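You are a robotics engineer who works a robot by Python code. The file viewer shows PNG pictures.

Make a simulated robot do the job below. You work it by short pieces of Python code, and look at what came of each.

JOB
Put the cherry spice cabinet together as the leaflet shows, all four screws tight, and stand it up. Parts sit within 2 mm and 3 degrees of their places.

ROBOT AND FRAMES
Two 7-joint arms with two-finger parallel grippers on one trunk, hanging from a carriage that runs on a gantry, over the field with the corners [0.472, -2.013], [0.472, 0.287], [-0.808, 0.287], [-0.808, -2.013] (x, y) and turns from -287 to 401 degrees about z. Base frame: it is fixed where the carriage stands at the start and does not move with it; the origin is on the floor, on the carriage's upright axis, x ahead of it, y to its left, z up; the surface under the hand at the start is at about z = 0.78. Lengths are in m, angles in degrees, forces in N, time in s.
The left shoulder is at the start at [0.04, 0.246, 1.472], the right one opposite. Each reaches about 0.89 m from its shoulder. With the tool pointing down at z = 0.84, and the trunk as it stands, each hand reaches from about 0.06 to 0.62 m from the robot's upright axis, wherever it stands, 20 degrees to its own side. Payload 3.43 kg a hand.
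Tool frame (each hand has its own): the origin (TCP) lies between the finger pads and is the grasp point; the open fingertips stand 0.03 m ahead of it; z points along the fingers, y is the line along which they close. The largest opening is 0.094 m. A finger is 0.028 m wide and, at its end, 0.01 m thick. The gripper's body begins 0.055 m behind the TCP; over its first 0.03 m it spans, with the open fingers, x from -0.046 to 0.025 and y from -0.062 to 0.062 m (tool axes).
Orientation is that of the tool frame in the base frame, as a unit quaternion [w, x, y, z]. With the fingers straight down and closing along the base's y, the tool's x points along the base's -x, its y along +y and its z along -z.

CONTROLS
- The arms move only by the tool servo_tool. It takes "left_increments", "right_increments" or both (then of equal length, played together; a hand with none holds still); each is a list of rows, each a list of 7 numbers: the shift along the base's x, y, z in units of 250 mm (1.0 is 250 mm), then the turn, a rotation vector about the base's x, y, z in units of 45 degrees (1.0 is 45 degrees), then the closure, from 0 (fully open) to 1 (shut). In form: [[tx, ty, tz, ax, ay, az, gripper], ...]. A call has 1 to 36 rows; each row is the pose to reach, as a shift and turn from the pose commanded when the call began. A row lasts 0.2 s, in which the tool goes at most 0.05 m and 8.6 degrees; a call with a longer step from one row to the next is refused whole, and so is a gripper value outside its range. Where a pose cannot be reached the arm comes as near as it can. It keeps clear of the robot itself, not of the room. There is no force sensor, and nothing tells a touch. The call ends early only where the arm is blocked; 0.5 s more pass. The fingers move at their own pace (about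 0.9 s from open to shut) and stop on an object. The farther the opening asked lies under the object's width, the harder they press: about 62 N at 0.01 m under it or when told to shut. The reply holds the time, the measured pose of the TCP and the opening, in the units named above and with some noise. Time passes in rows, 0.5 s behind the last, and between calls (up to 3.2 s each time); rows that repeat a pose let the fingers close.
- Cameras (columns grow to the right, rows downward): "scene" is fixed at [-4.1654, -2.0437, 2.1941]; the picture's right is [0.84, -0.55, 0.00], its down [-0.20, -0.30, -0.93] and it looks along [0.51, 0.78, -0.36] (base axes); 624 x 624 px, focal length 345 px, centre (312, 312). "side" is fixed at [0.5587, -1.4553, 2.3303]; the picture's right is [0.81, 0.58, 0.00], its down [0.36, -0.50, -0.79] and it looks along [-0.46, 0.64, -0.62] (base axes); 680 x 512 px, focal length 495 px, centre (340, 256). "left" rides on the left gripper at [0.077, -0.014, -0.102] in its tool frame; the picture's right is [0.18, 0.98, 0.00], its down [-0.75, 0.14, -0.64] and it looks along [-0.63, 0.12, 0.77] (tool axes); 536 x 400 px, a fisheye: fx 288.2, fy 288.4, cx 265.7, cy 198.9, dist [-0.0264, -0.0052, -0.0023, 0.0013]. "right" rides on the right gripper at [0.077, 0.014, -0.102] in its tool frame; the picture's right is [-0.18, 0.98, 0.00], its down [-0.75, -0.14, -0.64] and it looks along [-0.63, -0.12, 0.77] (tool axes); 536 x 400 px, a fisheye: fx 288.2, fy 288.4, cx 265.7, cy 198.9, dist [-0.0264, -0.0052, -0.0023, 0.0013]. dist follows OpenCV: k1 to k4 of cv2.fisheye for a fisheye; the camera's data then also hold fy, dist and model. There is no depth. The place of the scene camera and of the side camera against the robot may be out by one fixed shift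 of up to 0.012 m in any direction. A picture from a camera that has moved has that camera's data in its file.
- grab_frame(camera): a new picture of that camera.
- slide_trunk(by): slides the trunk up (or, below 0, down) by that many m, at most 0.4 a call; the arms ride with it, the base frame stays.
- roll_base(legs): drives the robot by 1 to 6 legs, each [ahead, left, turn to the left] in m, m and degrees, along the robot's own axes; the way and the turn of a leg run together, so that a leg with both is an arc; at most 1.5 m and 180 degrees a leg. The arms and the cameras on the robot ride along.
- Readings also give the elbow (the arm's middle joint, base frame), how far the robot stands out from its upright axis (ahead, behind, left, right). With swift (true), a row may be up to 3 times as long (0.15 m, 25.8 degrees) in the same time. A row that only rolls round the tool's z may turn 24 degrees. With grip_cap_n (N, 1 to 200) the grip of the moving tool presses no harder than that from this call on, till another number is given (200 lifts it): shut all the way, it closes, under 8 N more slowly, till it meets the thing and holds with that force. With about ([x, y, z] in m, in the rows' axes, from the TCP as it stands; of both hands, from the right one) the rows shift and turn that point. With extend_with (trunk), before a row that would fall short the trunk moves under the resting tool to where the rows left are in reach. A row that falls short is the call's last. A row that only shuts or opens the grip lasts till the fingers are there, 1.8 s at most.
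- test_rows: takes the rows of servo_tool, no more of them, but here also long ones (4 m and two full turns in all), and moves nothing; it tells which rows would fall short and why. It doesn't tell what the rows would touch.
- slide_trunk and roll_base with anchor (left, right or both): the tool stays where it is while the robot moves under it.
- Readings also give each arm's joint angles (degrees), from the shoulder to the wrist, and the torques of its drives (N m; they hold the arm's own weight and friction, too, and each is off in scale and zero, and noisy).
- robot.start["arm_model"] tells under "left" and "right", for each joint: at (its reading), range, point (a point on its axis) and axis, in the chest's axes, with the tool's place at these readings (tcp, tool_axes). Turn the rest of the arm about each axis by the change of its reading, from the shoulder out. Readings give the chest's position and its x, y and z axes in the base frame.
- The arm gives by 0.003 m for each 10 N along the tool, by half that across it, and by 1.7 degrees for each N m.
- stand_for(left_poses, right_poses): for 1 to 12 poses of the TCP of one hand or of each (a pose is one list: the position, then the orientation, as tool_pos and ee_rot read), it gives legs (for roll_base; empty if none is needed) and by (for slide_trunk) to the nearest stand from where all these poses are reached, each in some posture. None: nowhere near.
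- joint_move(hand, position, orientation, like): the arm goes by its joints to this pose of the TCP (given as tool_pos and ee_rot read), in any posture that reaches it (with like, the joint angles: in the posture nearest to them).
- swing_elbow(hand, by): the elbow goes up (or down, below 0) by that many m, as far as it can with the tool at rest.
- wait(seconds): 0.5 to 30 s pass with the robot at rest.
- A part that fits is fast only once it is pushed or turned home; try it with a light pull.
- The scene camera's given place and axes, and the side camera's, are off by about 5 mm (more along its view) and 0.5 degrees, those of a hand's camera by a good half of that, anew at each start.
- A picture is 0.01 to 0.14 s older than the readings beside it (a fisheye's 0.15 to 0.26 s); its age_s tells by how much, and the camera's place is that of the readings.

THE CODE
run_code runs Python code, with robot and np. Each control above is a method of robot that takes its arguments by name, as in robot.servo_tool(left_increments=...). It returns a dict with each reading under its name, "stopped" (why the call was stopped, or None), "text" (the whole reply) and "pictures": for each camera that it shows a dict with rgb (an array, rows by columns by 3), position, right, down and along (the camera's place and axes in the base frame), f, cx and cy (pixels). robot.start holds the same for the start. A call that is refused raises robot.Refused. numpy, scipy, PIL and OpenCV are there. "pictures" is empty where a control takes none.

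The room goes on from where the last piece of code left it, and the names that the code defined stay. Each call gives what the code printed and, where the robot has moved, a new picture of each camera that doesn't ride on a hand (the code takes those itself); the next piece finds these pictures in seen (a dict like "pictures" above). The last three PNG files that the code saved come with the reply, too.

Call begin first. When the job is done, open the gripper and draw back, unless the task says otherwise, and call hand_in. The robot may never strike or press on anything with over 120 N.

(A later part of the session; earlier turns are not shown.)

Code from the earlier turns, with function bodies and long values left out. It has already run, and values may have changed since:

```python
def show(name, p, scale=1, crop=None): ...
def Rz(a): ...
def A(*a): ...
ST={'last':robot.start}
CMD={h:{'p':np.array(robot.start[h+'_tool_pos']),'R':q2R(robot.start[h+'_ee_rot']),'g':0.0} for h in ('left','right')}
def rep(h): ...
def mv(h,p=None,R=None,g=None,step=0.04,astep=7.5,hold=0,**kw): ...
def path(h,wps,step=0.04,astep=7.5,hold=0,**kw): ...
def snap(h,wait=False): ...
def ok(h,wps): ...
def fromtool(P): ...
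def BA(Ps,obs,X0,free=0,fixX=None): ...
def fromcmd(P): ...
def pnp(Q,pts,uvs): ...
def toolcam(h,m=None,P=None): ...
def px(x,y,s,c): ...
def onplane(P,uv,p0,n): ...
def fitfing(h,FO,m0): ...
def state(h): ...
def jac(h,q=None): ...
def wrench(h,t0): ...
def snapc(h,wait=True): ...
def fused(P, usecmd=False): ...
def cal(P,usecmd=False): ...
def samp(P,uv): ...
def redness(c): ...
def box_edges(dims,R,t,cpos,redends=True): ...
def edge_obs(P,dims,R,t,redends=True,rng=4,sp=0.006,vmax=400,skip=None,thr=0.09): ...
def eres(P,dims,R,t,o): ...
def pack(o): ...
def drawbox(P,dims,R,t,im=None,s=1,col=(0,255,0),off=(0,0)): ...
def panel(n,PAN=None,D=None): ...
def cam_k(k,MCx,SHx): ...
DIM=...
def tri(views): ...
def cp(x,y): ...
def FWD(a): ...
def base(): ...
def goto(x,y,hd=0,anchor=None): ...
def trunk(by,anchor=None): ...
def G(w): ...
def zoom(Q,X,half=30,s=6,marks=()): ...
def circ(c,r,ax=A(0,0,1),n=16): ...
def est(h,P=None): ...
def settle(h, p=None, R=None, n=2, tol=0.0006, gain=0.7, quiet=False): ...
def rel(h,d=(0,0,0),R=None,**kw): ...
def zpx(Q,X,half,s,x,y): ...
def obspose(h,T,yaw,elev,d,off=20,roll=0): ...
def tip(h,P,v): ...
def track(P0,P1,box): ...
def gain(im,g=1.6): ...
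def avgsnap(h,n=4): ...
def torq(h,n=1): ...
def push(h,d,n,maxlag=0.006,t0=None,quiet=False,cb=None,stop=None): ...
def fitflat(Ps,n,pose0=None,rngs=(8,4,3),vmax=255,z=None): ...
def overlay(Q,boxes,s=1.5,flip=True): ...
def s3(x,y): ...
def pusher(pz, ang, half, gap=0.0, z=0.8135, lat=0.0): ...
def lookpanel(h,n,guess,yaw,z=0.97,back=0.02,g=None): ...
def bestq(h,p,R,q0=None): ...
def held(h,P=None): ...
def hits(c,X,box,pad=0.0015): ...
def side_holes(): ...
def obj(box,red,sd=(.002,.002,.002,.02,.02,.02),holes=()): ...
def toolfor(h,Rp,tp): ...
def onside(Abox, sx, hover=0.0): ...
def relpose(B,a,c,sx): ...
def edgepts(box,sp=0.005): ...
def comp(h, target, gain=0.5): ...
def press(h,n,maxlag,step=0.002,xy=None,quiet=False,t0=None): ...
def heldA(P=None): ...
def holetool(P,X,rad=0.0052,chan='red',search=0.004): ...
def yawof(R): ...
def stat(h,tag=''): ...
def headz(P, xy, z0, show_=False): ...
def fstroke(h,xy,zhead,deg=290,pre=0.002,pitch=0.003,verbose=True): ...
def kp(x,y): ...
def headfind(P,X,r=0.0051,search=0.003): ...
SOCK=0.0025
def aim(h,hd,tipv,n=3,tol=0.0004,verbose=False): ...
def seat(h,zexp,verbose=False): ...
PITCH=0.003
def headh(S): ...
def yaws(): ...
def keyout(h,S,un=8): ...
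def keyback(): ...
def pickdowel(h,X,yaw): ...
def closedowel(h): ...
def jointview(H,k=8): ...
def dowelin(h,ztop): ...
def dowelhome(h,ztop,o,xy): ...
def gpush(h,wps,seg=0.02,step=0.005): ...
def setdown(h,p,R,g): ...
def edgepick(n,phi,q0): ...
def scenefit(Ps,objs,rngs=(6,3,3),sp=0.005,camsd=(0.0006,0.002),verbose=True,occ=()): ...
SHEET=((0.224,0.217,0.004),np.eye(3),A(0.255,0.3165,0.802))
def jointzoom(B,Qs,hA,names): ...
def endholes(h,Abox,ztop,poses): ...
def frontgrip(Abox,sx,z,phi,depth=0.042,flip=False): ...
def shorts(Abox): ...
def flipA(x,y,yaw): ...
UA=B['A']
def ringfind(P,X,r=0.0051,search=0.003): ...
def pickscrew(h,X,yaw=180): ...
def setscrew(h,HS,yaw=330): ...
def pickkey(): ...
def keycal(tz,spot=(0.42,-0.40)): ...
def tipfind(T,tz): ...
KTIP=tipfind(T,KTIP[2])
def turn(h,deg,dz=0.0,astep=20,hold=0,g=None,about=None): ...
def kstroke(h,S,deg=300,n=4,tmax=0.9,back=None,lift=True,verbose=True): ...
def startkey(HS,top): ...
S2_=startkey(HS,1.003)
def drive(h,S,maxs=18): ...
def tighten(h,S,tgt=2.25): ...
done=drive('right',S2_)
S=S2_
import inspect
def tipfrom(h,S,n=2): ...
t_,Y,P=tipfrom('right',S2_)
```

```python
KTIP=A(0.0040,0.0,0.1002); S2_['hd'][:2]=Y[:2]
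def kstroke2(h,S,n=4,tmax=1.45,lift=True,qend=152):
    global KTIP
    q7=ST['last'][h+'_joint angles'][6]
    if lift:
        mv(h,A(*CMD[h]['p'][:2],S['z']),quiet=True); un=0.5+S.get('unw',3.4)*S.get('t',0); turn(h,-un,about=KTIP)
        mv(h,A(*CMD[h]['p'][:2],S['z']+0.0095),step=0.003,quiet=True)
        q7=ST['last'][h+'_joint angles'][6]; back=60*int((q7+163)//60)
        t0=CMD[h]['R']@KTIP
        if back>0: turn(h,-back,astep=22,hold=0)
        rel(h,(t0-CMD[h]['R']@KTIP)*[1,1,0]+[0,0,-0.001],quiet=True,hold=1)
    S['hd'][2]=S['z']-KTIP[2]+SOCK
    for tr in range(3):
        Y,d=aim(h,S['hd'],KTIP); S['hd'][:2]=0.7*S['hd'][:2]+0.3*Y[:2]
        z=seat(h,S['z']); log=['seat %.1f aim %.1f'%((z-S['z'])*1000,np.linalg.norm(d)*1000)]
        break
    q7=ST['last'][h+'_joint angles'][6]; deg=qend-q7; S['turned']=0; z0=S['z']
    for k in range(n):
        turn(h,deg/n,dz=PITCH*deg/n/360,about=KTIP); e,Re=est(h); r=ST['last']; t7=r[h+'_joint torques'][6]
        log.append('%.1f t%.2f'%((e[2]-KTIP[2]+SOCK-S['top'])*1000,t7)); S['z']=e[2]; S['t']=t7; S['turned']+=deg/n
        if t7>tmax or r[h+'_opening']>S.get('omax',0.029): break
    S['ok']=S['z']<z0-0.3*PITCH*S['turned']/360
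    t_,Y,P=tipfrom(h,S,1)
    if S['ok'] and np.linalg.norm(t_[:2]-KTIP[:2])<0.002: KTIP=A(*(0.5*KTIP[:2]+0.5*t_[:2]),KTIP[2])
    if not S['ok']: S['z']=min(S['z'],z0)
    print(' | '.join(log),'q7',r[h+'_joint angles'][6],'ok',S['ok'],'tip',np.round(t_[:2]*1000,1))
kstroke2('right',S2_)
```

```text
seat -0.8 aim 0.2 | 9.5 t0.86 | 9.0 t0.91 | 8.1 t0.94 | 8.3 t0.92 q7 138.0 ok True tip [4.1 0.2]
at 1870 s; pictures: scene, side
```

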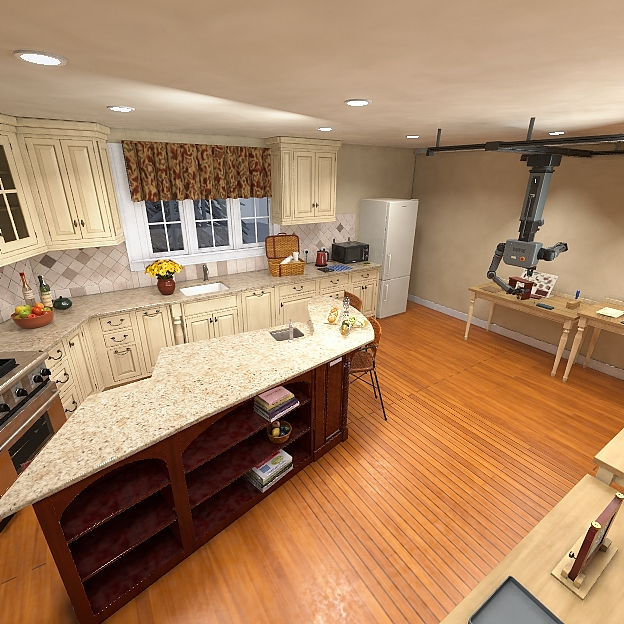

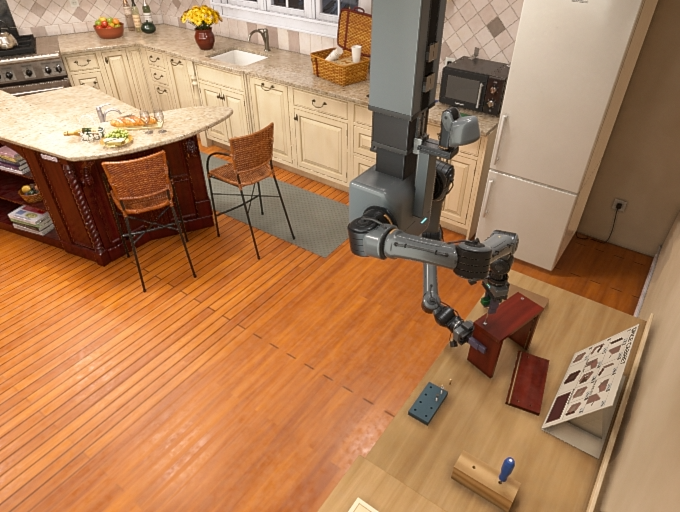

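```python
def drive2(h,S,maxs=18):
    bad=0
    for i in range(maxs):
        kstroke2(h,S,n=4 if headh(S)>0.0075 else 15)
        if S['t']>1.45: return True
        bad=0 if S['ok'] else bad+1
        if bad>=2: return False
    return False
print(drive2('right',S2_,4))
```

```text
seat -0.8 aim 0.4 | 7.2 t0.87 | 5.7 t1.04 | 6.5 t1.01 | 6.0 t0.96 q7 140.2 ok True tip [4.1 0.2]
seat -0.6 aim 0.9 | 5.8 t1.02 | 6.1 t0.99 | 5.8 t1.07 | 4.6 t0.82 | 4.2 t1.01 | 5.4 t1.09 | 5.0 t1.00 | 4.1 t1.02 | 4.1 t1.08 | 3.8 t1.12 | 3.1 t1.07 | 4.3 t0.95 | 3.2 t0.80 | 2.8 t1.11 | 2.8 t1.13 q7 138.4 ok True tip [4.  0.2]
seat -0.2 aim 1.0 | 3.2 t1.09 | 2.9 t1.10 | 3.0 t1.11 | 1.9 t1.17 | 2.0 t1.07 | 2.1 t1.10 | 2.4 t1.16 | 2.4 t1.14 | 1.8 t1.15 | 1.3 t1.19 | 2.0 t1.13 | 2.2 t1.19 | 2.2 t1.14 | 1.3 t1.18 | 1.2 t1.20 q7 139.7 ok True tip [4.2 0.1]
seat 0.6 aim 0.9 | 1.1 t1.12 | 1.5 t1.19 | 0.8 t0.95 | 0.2 t1.17 | 1.0 t1.07 | -0.2 t1.97 q7 -42.8 ok True tip [3.8 0.3]
True
at 1962 s; pictures: scene, side
```

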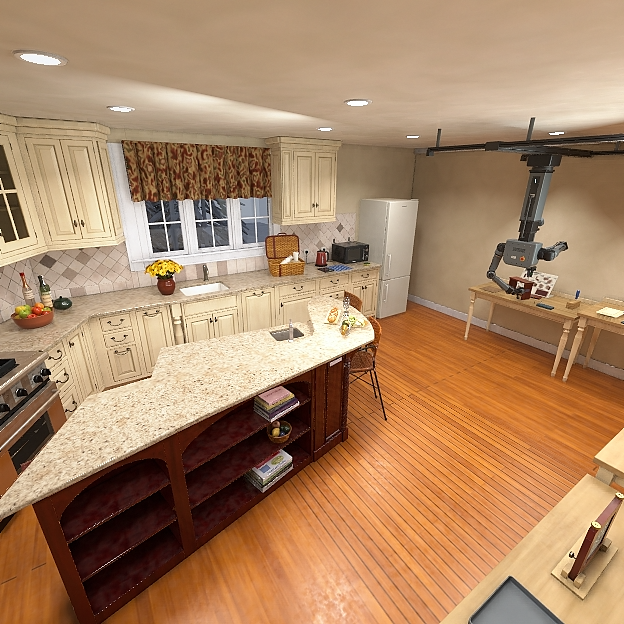

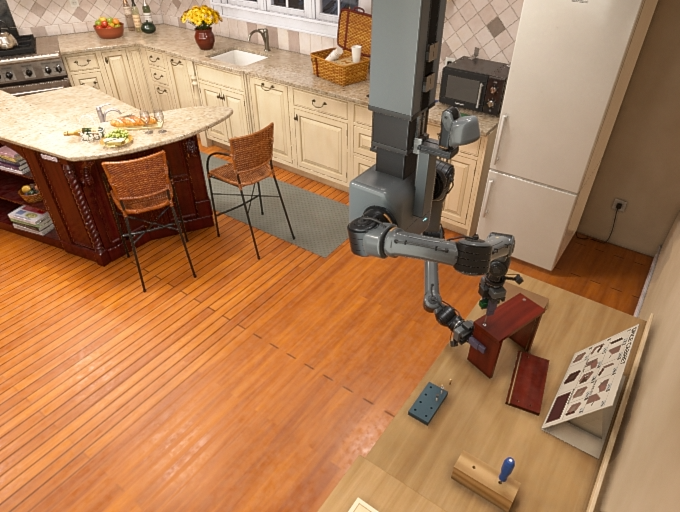

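```python
print(torq('right',2)[6])
r=tighten('right',S2_); print(r)
if r:
    keyout('right',S2_)
    P=avgsnap('right',2); show('a',P['rgb']); show('b',zoom(cal(P),A(S2_['hd'][0],S2_['hd'][1],1.003),0.025,8,[]))
```

```text
1.875
tighten [2.17, 2.31] open 0.0257 head -0.11967192194162202
True
t7 0.23500000000000001
Traceback (most recent call last):
  File "code114", line 6, in <module>
    P=avgsnap('right',2); show('a',P['rgb']); show('b',zoom(cal(P),A(S2_['hd'][0],S2_['hd'][1],1.003),0.025,8,[]))
                                                       ~~~~^^^^^^^^^^^^^^^^^^^^^^^^^^^^^^^^^^^^^^^^^^^^^^^^^^^^^^
  File "code27", line 31, in zoom
    im=cv2.warpAffine(np.ascontiguousarray(Q['rgb']),M,(2*half*s,2*half*s),flags=cv2.INTER_CUBIC)
cv2.error: OpenCV(4.12.0) :-1: error: (-5:Bad argument) in function 'warpAffine'
> Overload resolution failed:
>  - Can't parse 'dsize'. Sequence item with index 0 has a wrong type
>  - Can't parse 'dsize'. Sequence item with index 0 has a wrong type
at 1969 s; pictures: scene, side, a.png
```

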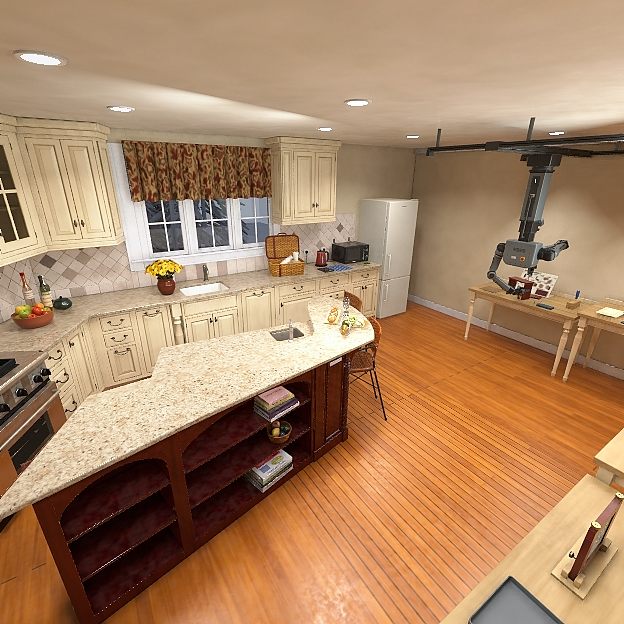

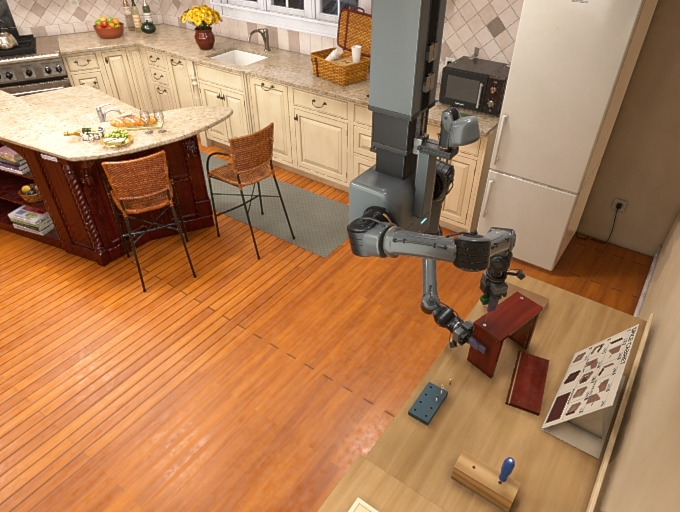

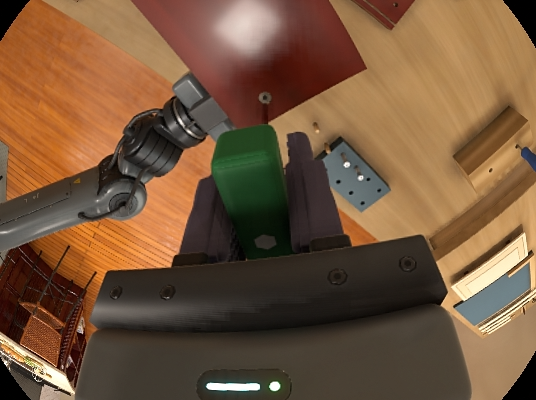

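```python
print(yawof(CMD['right']['R'])%360, ST['last']['right_joint angles'])
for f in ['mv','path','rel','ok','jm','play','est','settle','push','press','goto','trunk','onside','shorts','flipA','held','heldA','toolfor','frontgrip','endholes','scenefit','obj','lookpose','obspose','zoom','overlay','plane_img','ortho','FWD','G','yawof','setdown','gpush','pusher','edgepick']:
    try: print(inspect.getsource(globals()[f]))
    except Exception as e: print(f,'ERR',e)
```

```text
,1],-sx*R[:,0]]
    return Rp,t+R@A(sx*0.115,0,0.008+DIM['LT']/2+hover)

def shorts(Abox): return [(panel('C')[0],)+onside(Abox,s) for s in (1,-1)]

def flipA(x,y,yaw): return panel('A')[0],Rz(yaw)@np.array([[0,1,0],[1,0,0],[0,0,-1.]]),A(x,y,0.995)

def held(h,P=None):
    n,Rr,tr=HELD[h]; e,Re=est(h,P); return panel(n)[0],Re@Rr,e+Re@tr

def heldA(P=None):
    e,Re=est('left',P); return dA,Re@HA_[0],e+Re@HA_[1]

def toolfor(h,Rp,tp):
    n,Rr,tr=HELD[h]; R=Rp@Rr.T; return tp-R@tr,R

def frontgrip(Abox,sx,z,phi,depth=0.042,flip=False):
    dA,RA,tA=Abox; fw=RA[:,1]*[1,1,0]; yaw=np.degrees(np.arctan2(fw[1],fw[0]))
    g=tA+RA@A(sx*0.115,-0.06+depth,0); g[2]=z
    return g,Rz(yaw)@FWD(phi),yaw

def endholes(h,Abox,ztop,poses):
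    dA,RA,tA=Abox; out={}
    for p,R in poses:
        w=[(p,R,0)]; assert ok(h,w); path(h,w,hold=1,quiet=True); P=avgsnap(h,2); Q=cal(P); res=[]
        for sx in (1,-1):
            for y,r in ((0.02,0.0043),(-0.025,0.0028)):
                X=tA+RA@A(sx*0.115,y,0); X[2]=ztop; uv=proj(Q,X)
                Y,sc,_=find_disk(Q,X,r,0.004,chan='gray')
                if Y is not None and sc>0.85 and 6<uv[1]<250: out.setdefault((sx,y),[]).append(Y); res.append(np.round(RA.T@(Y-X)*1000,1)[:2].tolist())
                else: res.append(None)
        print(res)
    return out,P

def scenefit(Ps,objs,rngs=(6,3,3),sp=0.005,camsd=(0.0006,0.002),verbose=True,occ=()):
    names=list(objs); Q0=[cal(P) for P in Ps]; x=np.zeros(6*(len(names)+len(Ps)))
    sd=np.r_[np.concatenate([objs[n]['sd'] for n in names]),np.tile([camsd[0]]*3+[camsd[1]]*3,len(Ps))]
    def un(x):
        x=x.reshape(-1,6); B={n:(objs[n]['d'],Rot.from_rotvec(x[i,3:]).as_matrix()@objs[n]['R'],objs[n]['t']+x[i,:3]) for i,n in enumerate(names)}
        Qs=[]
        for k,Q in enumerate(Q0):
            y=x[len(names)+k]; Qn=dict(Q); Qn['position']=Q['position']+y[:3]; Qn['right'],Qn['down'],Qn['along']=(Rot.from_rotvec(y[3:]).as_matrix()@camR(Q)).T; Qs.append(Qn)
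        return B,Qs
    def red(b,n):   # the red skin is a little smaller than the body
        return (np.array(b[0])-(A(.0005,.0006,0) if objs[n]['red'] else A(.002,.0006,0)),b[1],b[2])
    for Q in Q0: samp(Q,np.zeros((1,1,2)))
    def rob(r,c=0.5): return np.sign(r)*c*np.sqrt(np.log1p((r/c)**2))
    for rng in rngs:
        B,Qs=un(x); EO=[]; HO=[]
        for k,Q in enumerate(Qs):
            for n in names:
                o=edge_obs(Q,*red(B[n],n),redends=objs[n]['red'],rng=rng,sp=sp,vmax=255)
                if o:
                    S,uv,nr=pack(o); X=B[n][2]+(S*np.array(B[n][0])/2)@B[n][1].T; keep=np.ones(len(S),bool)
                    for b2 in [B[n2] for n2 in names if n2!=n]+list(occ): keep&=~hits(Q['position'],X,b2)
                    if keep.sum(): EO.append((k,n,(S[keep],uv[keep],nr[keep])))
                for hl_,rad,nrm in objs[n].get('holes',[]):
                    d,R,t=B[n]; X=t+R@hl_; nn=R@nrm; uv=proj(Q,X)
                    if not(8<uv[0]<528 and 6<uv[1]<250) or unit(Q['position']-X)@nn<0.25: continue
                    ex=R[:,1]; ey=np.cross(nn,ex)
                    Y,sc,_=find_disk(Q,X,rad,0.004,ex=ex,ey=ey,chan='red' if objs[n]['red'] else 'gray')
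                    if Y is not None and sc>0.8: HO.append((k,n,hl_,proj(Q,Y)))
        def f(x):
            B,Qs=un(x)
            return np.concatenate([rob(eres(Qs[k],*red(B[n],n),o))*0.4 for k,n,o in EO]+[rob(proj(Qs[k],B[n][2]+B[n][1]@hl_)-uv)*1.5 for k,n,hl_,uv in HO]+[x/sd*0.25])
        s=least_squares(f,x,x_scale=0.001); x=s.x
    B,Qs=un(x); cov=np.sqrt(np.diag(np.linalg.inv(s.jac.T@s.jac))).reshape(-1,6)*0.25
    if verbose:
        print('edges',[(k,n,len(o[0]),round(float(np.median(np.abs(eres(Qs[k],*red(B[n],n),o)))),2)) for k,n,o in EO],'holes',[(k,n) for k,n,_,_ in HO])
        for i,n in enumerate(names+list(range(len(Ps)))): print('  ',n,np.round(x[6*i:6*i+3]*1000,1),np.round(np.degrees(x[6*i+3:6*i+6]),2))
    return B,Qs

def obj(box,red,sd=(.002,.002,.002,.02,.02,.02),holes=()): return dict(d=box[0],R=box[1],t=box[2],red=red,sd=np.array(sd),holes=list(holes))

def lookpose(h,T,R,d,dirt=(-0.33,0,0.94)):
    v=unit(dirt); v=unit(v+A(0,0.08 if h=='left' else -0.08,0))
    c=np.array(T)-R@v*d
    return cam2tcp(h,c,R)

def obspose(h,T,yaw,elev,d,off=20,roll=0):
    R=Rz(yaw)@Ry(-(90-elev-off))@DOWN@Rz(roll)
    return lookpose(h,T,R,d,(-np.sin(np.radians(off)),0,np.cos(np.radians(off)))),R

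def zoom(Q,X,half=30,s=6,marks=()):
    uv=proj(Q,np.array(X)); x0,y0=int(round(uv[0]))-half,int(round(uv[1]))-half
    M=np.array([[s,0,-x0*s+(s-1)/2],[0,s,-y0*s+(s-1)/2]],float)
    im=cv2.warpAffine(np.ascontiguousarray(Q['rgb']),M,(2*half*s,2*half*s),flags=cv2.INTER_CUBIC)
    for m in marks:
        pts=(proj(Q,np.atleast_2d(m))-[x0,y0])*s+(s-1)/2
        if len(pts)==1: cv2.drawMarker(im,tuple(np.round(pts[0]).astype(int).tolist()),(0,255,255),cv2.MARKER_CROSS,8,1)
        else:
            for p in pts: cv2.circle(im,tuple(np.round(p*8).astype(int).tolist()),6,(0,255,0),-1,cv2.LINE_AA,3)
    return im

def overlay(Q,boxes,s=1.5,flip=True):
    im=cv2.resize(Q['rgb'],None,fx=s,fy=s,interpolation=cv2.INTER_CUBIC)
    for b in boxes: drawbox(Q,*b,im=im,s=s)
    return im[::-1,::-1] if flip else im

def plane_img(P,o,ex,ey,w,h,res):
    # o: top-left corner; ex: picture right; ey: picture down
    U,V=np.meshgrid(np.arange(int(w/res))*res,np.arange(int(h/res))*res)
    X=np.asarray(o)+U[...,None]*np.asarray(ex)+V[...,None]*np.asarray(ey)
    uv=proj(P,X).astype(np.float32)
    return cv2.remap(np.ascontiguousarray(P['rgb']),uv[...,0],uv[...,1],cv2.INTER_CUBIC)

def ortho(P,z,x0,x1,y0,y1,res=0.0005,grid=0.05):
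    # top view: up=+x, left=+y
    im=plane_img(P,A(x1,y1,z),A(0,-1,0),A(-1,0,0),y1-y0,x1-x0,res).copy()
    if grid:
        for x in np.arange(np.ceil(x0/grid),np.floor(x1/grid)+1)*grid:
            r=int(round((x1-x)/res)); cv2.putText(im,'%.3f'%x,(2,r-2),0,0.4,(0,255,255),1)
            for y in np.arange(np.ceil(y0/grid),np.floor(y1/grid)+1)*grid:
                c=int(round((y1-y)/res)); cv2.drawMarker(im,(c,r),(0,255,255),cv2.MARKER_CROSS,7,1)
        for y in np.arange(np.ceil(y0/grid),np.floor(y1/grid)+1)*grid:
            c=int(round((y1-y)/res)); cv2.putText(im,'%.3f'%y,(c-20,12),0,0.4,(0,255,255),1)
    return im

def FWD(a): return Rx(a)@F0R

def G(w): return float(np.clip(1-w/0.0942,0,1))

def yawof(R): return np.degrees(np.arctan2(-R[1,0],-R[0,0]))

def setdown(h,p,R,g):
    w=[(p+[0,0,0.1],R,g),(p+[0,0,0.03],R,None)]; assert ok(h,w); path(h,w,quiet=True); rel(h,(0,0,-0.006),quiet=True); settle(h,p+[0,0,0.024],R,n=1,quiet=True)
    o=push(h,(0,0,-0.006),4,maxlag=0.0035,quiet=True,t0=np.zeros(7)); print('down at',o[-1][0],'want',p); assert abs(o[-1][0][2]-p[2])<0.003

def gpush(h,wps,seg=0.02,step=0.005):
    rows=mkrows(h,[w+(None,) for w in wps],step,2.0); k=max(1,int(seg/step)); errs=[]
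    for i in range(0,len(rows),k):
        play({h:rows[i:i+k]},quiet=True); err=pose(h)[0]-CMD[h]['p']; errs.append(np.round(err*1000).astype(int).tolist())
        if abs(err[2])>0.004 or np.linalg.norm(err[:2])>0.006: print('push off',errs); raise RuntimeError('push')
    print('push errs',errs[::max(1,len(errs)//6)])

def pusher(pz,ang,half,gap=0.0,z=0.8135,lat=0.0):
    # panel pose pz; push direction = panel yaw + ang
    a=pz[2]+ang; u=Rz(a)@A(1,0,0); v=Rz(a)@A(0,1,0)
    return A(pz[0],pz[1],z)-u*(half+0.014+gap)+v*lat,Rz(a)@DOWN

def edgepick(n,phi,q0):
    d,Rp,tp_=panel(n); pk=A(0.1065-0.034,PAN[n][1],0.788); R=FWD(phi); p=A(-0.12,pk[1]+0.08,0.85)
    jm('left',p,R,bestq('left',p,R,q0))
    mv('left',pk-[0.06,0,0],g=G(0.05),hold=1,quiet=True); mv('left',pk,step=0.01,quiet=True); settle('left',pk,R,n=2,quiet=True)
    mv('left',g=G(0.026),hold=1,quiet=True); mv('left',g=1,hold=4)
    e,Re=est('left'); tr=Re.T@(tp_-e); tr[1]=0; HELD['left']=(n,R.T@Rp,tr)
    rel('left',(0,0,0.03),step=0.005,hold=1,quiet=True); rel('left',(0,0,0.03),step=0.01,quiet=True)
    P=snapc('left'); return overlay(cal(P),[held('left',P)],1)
at 1969 s; pictures: none, as the robot has not moved
```

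```python
print(yawof(CMD['right']['R'])%360, ST['last']['right_joint angles'])
```

```text
232.06200000000013 [104.1, 1.0, -112.0, 101.8, -65.9, 9.4, -41.8]
at 1969 s; pictures: none, as the robot has not moved
```

```python
keyback()
P=snap('right'); show('a',P['rgb'])
```

```text
rack aim [-0.9 -2.3  0. ] 0.8660252690315247
rack aim [-0.7  0.7  0. ] 0.8652974367141724
rack aim [-0.8 -0.2  0. ] 0.870326578617096
(array([ 0.4238, -0.5507,  0.8912]), np.float64(0.0031069899112260435))
at 1991 s; pictures: scene, side, a.png
```

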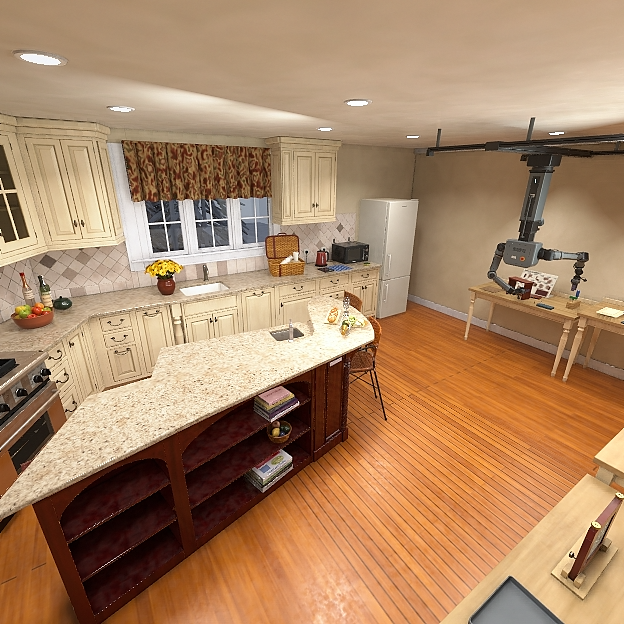

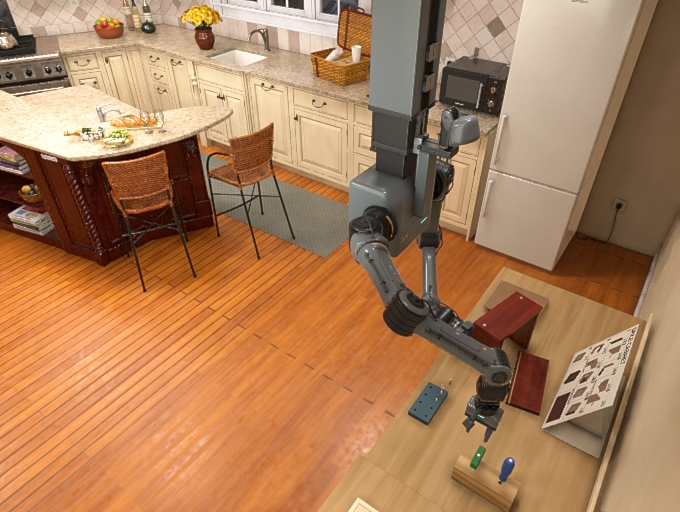

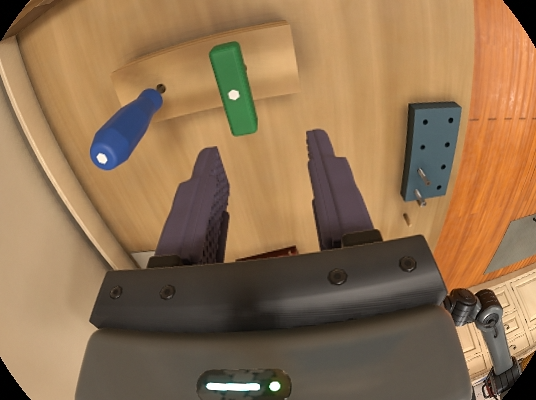

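```python
print(UA, DIM, SHEET)
mv('right',(0.33,-0.50,1.10),quiet=True)
mv('left',g=G(0.06),hold=3,quiet=True)
zl=CMD['left']['R'][:,2]; rel('left',-zl*0.05,step=0.01,quiet=True); rel('left',-zl*0.06,step=0.03)
goto(-0.21,-0.02)
g,R,yaw=frontgrip(UA,1,0.905,180); print(g,yaw)
w=[(g-R[:,2]*0.12,R,None)]; print(ok('left',w))
```

```text
((0.27, 0.12, 0.016), array([[ 0.2678,  0.9635,  0.0001],
       [ 0.9635, -0.2678, -0.0003],
       [-0.0002,  0.0001, -1.    ]]), array([ 0.2982, -0.0018,  0.9952])) {'LS': 0.27, 'LT': 0.207, 'W': 0.12, 'T': 0.016, 'top': 0.796} ((0.224, 0.217, 0.004), array([[1., 0., 0.],
       [0., 1., 0.],
       [0., 0., 1.]]), array([0.255 , 0.3165, 0.802 ]))
left p [ 0.1437 -0.0793  0.9002] err mm [-0.8 -1.  -2.4] rot [0.2 0.1 0.1] open 0.0601 q [-19.3, 19.1, -58.0, 82.8, 51.0, 27.5, 20.3] t 1998.2
base [-0.2105 -0.0187  0.1   ] chest [-0.2132, -0.0195, 1.4305] [('left', array([0.0803, 0.0537, 0.9011])), ('right', array([ 0.2648, -0.3724,  1.1014]))]
[0.3116 0.1138 0.905 ] -15.53205972337183
True
at 2001 s; pictures: scene, side
```

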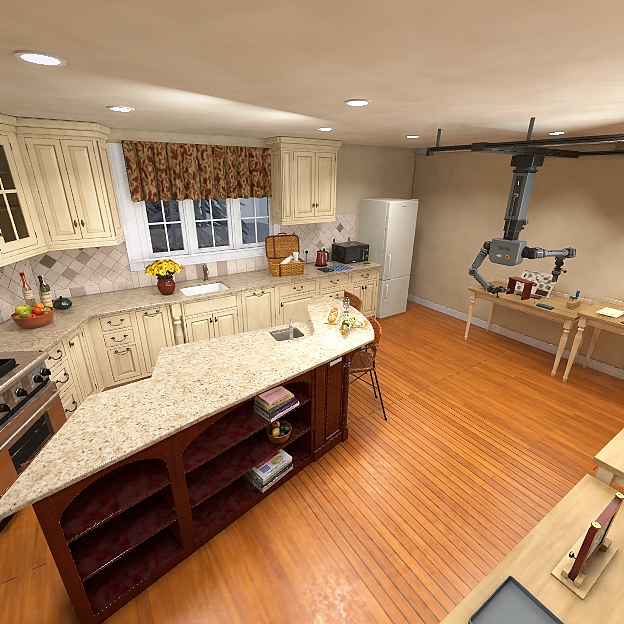

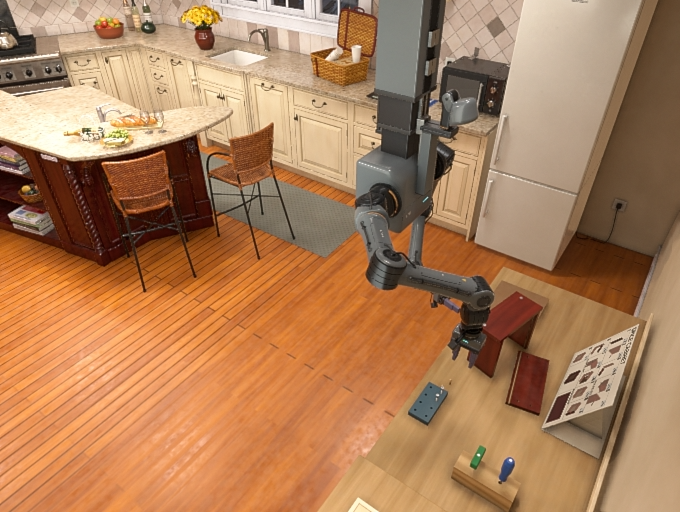

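```python
path('left',w,hold=1); rel('left',(0,0,0.001),quiet=True)
P=avgsnap('left',2)
def Uobjs(Ab,sd=(.003,.003,.0005,.002,.002,.02)):
    c,d=shorts(Ab); return {'A':obj(Ab,True,sd),'C':obj(c,True,sd),'D':obj(d,True,sd)}
B_,Qs=scenefit([P],Uobjs(UA))
show('a',overlay(Qs[0],list(B_.values()),flip=False))
```

```text
left p [0.1955 0.1472 0.9041] err mm [-0.5  1.2 -0.9] rot [-0.  -0.1  0.4] open 0.0601 q [-10.4, 26.2, -49.3, 81.3, 41.8, 22.5, 29.5] t 2002.0
edges [(0, 'A', 30, 0.06), (0, 'C', 33, 0.08), (0, 'D', 12, 0.02)] holes []
   A [-3.2  0.2  0.1] [ 0.01 -0.01  0.6 ]
   C [ 0.1 -0.6  0. ] [ 0.02 -0.    0.79]
   D [-1.  -1.5  0. ] [-0.    0.   -0.52]
   0 [ 0.2  0.1 -0.1] [-0.02  0.04  0.02]
at 2003 s; pictures: scene, side, a.png
```

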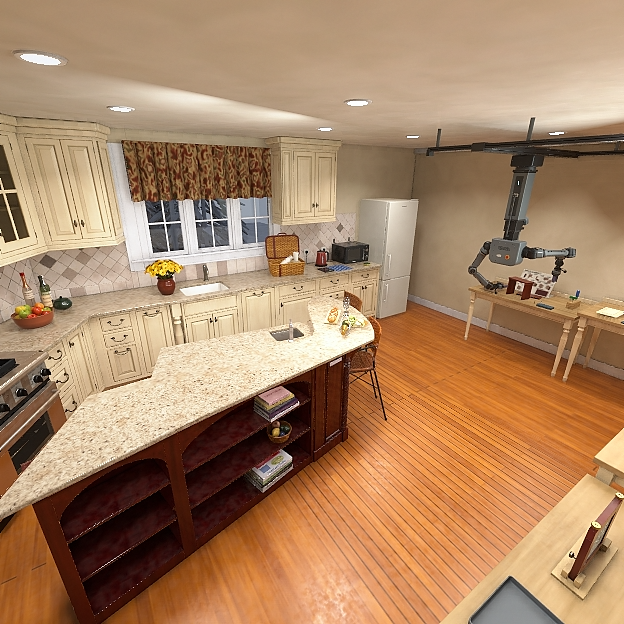

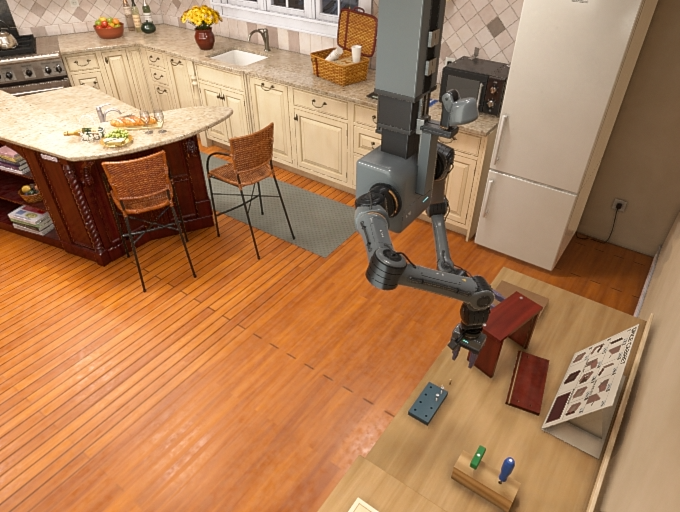

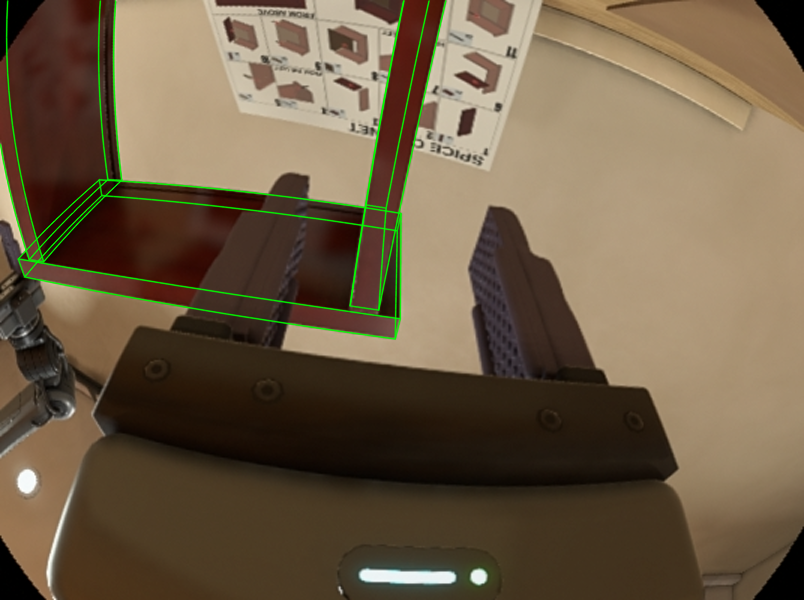

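```python
mv('left',g-R[:,2]*0.05,step=0.02,quiet=True); mv('left',g,step=0.01,quiet=True); settle('left',g,R,n=2)
mv('left',g=G(0.028),hold=2,quiet=True); mv('left',g=1,hold=4)
e,Re=est('left'); HA_=(Re.T@UA[1],Re.T@(UA[2]-e)); print(HA_)
rel('left',(0,0,0.02),step=0.004,quiet=True,hold=1); stat('left')
pf=A(0.30,0.10,1.11)
w=[(CMD['left']['p']*[1,1,0]+[0,0,1.0],None,None),(pf,Rz(-10)@FWD(180),None),(pf,Rz(-10)@FWD(270),None),(pf,Rz(-10)@FWD(360),None)]
print(ok('left',w))
```

```text
settle left [-0.7 -0.1  0.4] [ 0.04  0.1  -0.26]
  settle left [-0.  -0.9  1.4] [ 0.01  0.08 -0.25]
  settle left [0.9 0.6 0.4] [-0.    0.12  0.2 ]
left p [0.3101 0.1138 0.905 ] err mm [-1.   0.7 -1.3] rot [-0.1 -0.4  0.3] open 0.0199 q [4.5, 17.5, -48.5, 67.1, 34.6, 20.0, 30.8] t 2011.5
(array([[ 0.0007,  0.0041,  1.    ],
       [ 1.    ,  0.0013, -0.0007],
       [-0.0013,  1.    , -0.0041]]), array([-0.0904, -0.1142,  0.0194]))
 at [0.3109 0.1148 0.9248] err [-0.2  1.7 -1.5] rot(tool) [-0.2 -0.   0.4] q7 29.3 t7 1.12 open 0.0199 | L [ 0.2653 -0.3733  1.1012]
True
at 2013 s; pictures: scene, side
```

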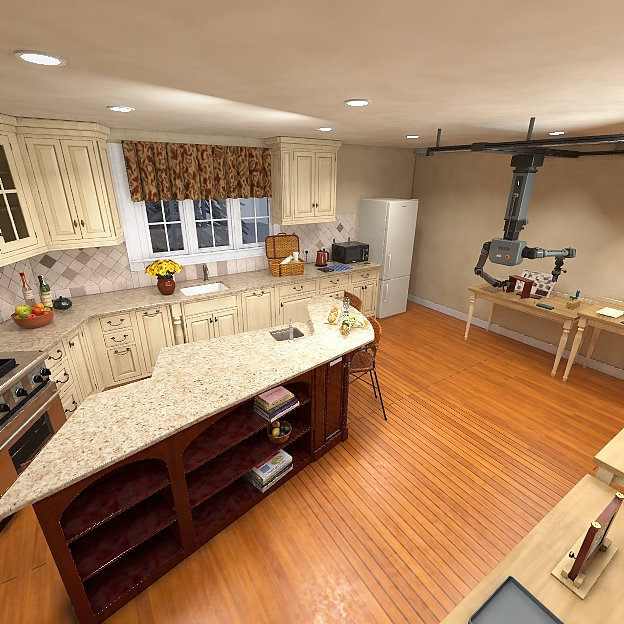

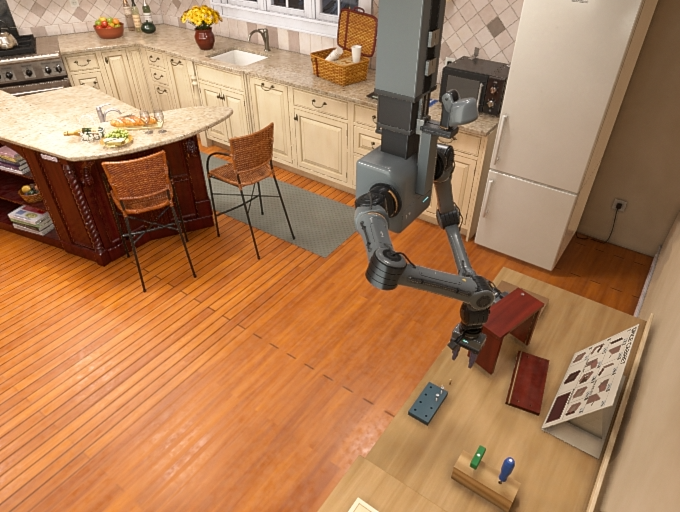

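```python
path('left',w[:2],step=0.015,astep=3,hold=1); path('left',w[2:],astep=4,hold=2); stat('left')
P=avgsnap('left',2); hb=heldA(P); print(hb)
show('a',overlay(cal(P),[hb]+shorts(hb),flip=False))
```

```text
left p [0.2989 0.0997 1.1102] err mm [-1.1 -0.3  0.2] rot [-0.  -0.1 -0.1] open 0.0199 q [1.2, 28.3, -48.3, 111.4, 39.9, -12.7, 14.6] t 2016.6
left p [0.2987 0.1008 1.1095] err mm [-1.3  0.8 -0.5] rot [-0.1  0.1 -0.1] open 0.0199 q [20.9, 37.7, -75.4, 109.6, 58.7, -20.6, -155.3] t 2027.5
 at [0.2993 0.1008 1.1099] err [-0.7  0.8 -0.1] rot(tool) [-0.2 -0.1 -0.1] q7 -155.3 t7 -0.91 open 0.0199 | L [ 0.2652 -0.3736  1.1011]
((0.27, 0.12, 0.016), array([[-0.178 ,  0.984 , -0.0026],
       [-0.984 , -0.178 ,  0.0048],
       [ 0.0042,  0.0034,  1.    ]]), array([0.3384, 0.2088, 1.0178]))
at 2028 s; pictures: scene, side, a.png
```

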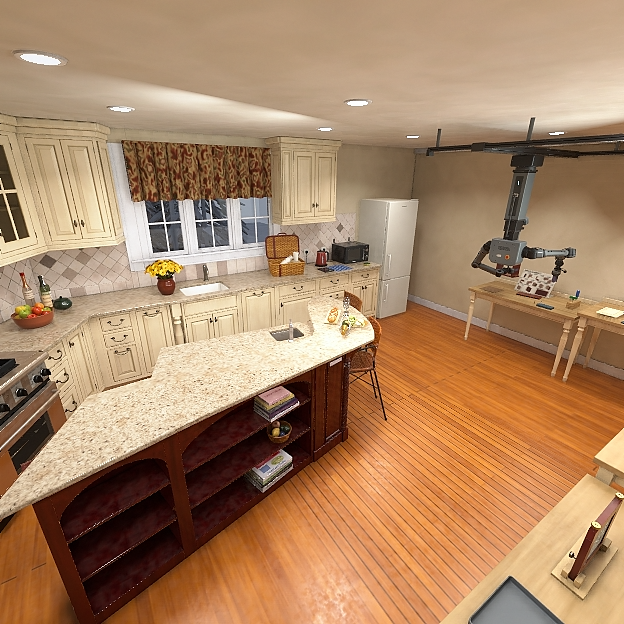

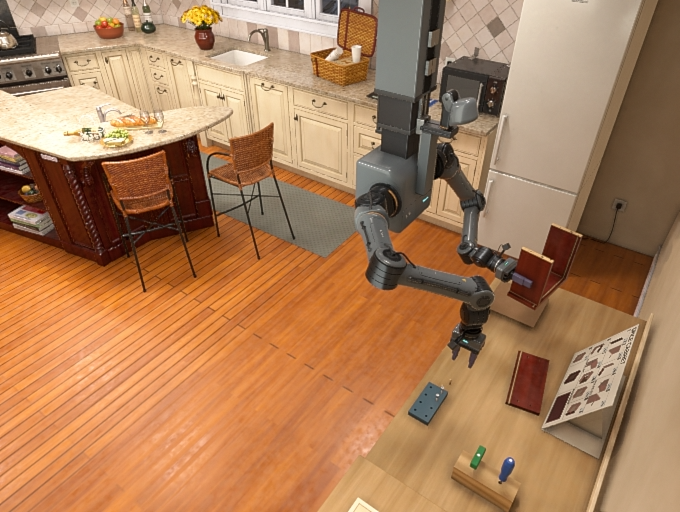

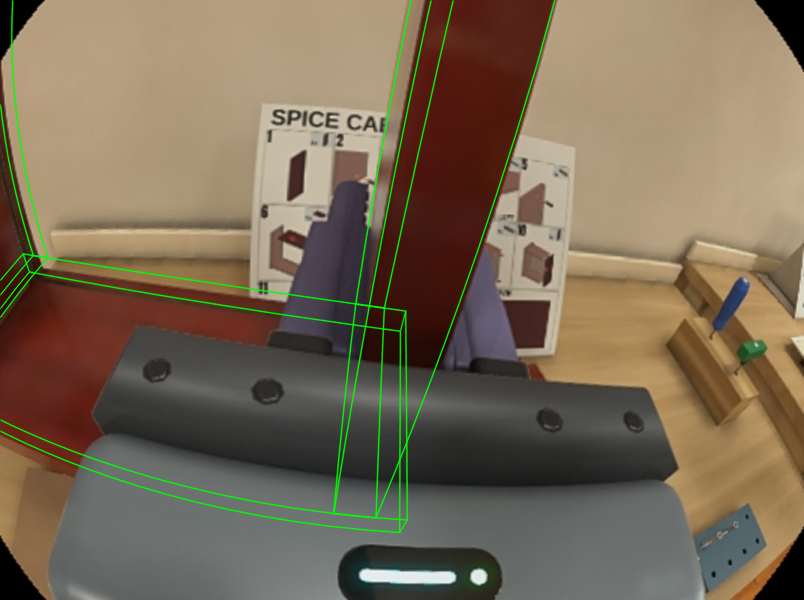

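```python
Rt=Rz(-90)@HA_[0].T; pt=A(0.45,0.23,0.788)-Rt@HA_[1]; print(pt,Rt)
mv('right',(0.27,-0.42,1.17),quiet=True)
trunk(-0.09)
goto(-0.17,0.0)
w=[(pt+[0,0,0.1],Rt,None),(pt,Rt,None)]; print(ok('left',w))
```

```text
[0.4311 0.1158 0.8784] [[ 0.0041  0.0013  1.    ]
 [-0.0007 -1.      0.0013]
 [ 1.     -0.0007 -0.0041]]
chest [-0.2137, -0.0202, 1.3402] [('left', array([0.2975, 0.0992, 1.0194])), ('right', array([ 0.2701, -0.4227,  1.0798]))]
base [-0.1705 -0.0007  0.    ] chest [-0.1726, 0.0001, 1.3404] [('left', array([0.3387, 0.1185, 1.0202])), ('right', array([ 0.3092, -0.4035,  1.0812]))]
True
at 2034 s; pictures: scene, side
```

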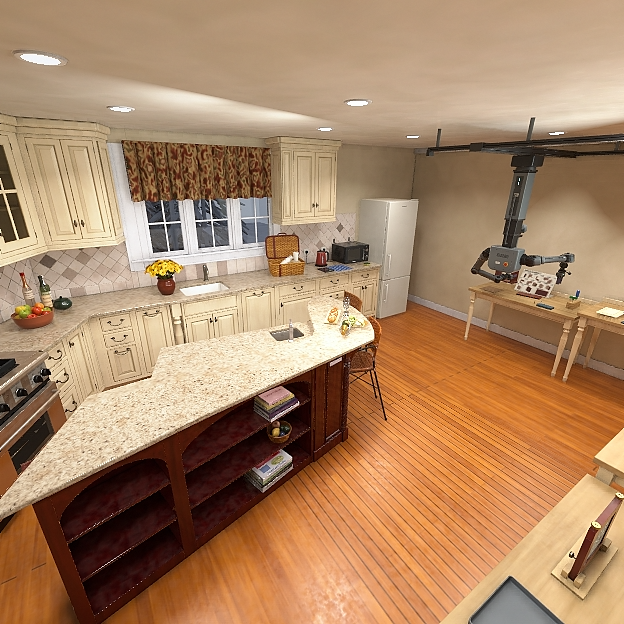

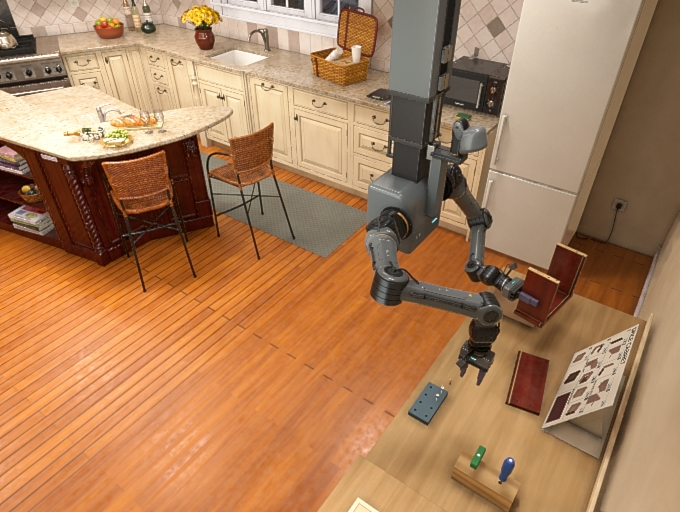

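```python
path('left',[(pt+[0,0,0.1],Rt,None),(pt+[0,0,0.03],Rt,None)],step=0.015,astep=3,hold=1); rel('left',(0,0,-0.005),quiet=True); settle('left',pt+[0,0,0.024],Rt,n=1)
print(ST['last']['left_joint angles'],[ (k,v) for k,v in ST['last'].items() if 'elbow' in k])
o=push('left',(0,0,-0.004),7,maxlag=0.0025)
```

```text
left p [0.4339 0.1184 0.907 ] err mm [ 2.8  2.6 -1.4] rot [-0.  -0.2 -0.2] open 0.0199 q [23.7, 16.8, -70.1, 68.6, 57.0, -11.9, -142.3] t 2037.5
  settle left [-2.  -0.9 -0.6] [0.11 0.19 0.03]
  settle left [ 0.1 -0.  -0.2] [ 0.09  0.12 -0.02]
[23.3, 16.3, -70.2, 67.7, 57.3, -11.2, -142.1] [('left_elbow', [0.0095, 0.3084, 1.039]), ('right_elbow', [0.0567, -0.525, 1.4039])]
0 cmd [0.4297 0.1151 0.899 ] at [0.4308 0.1158 0.8983] lag -0.7 F [-1. -1. -0.] rot [-0.1 -0.1 -0.1] 
1 cmd [0.4297 0.1151 0.895 ] at [0.4302 0.117  0.896 ] lag 1.0 F [-0. -1. -0.] rot [-0.1 -0.1 -0.1] 
2 cmd [0.4297 0.1151 0.891 ] at [0.4317 0.1166 0.8915] lag 0.5 F [-2. -1.  1.] rot [-0.1 -0.1 -0.1] 
3 cmd [0.4297 0.1151 0.887 ] at [0.4315 0.1174 0.8862] lag -0.8 F [-1. -1.  0.] rot [-0.  -0.1 -0. ] 
4 cmd [0.4297 0.1151 0.883 ] at [0.4311 0.1167 0.8825] lag -0.5 F [ 0. -2. -1.] rot [-0.1 -0.1 -0.2] 
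5 cmd [0.4297 0.1151 0.879 ] at [0.4317 0.1177 0.879 ] lag -0.0 F [-2.  0.  0.] rot [ 0.5 -0.1 -0.1] 
6 cmd [0.4297 0.1151 0.875 ] at [0.432  0.1168 0.8784] lag 3.4 F [  5.  -5. -15.] rot [ 0.7 -0.   0.1]
at 2044 s; pictures: scene, side
```

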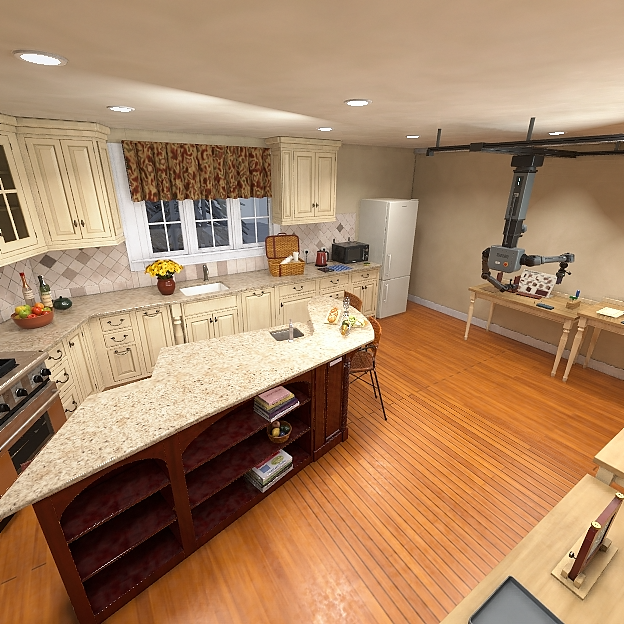

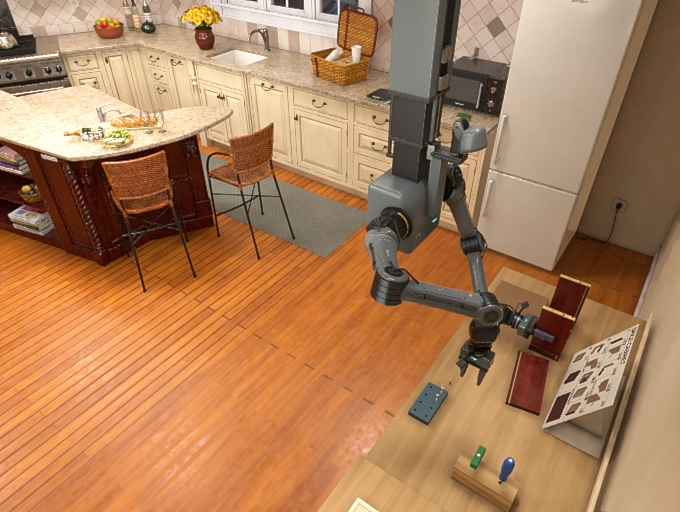

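```python
rel('left',(0.0005,0.0005,0.0025),quiet=True,hold=1); hb=heldA(); print(hb)
UU=(hb[0],Rz(np.degrees(np.arctan2(hb[1][1,0],hb[1][0,0]))),A(hb[2][0],hb[2][1],0.788)); print(UU)
mv('left',g=G(0.055),hold=4,quiet=True); rel('left',(-0.05,0,0),step=0.01,quiet=True); rel('left',(-0.07,0,0.01),step=0.02,quiet=True)
mv('left',(0.27,0.12,0.95),hold=1); rel('left',(0,0,0.001),quiet=True)
P=avgsnap('left',2)
B_,Qs=scenefit([P],Uobjs(UU))
show('a',overlay(Qs[0],list(B_.values())+[SHEET],flip=False))
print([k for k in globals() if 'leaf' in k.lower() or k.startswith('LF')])
import os; print(os.listdir('.'))
```

```text
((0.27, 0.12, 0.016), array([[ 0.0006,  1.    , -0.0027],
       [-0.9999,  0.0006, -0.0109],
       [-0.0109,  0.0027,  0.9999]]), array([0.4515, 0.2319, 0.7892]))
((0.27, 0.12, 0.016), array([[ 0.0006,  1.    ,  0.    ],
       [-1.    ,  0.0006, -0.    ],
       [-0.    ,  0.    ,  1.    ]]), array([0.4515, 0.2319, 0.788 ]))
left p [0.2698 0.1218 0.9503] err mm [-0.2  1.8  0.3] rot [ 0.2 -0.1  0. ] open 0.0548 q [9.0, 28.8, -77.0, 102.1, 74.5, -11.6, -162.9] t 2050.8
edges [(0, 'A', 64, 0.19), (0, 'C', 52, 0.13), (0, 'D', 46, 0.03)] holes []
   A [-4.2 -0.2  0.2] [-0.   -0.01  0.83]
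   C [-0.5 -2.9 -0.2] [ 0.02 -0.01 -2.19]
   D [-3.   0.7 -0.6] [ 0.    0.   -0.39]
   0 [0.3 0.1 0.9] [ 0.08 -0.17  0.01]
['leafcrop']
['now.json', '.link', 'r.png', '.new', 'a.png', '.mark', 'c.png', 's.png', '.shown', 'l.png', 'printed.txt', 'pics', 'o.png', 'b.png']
at 2052 s; pictures: scene, side, a.png
```

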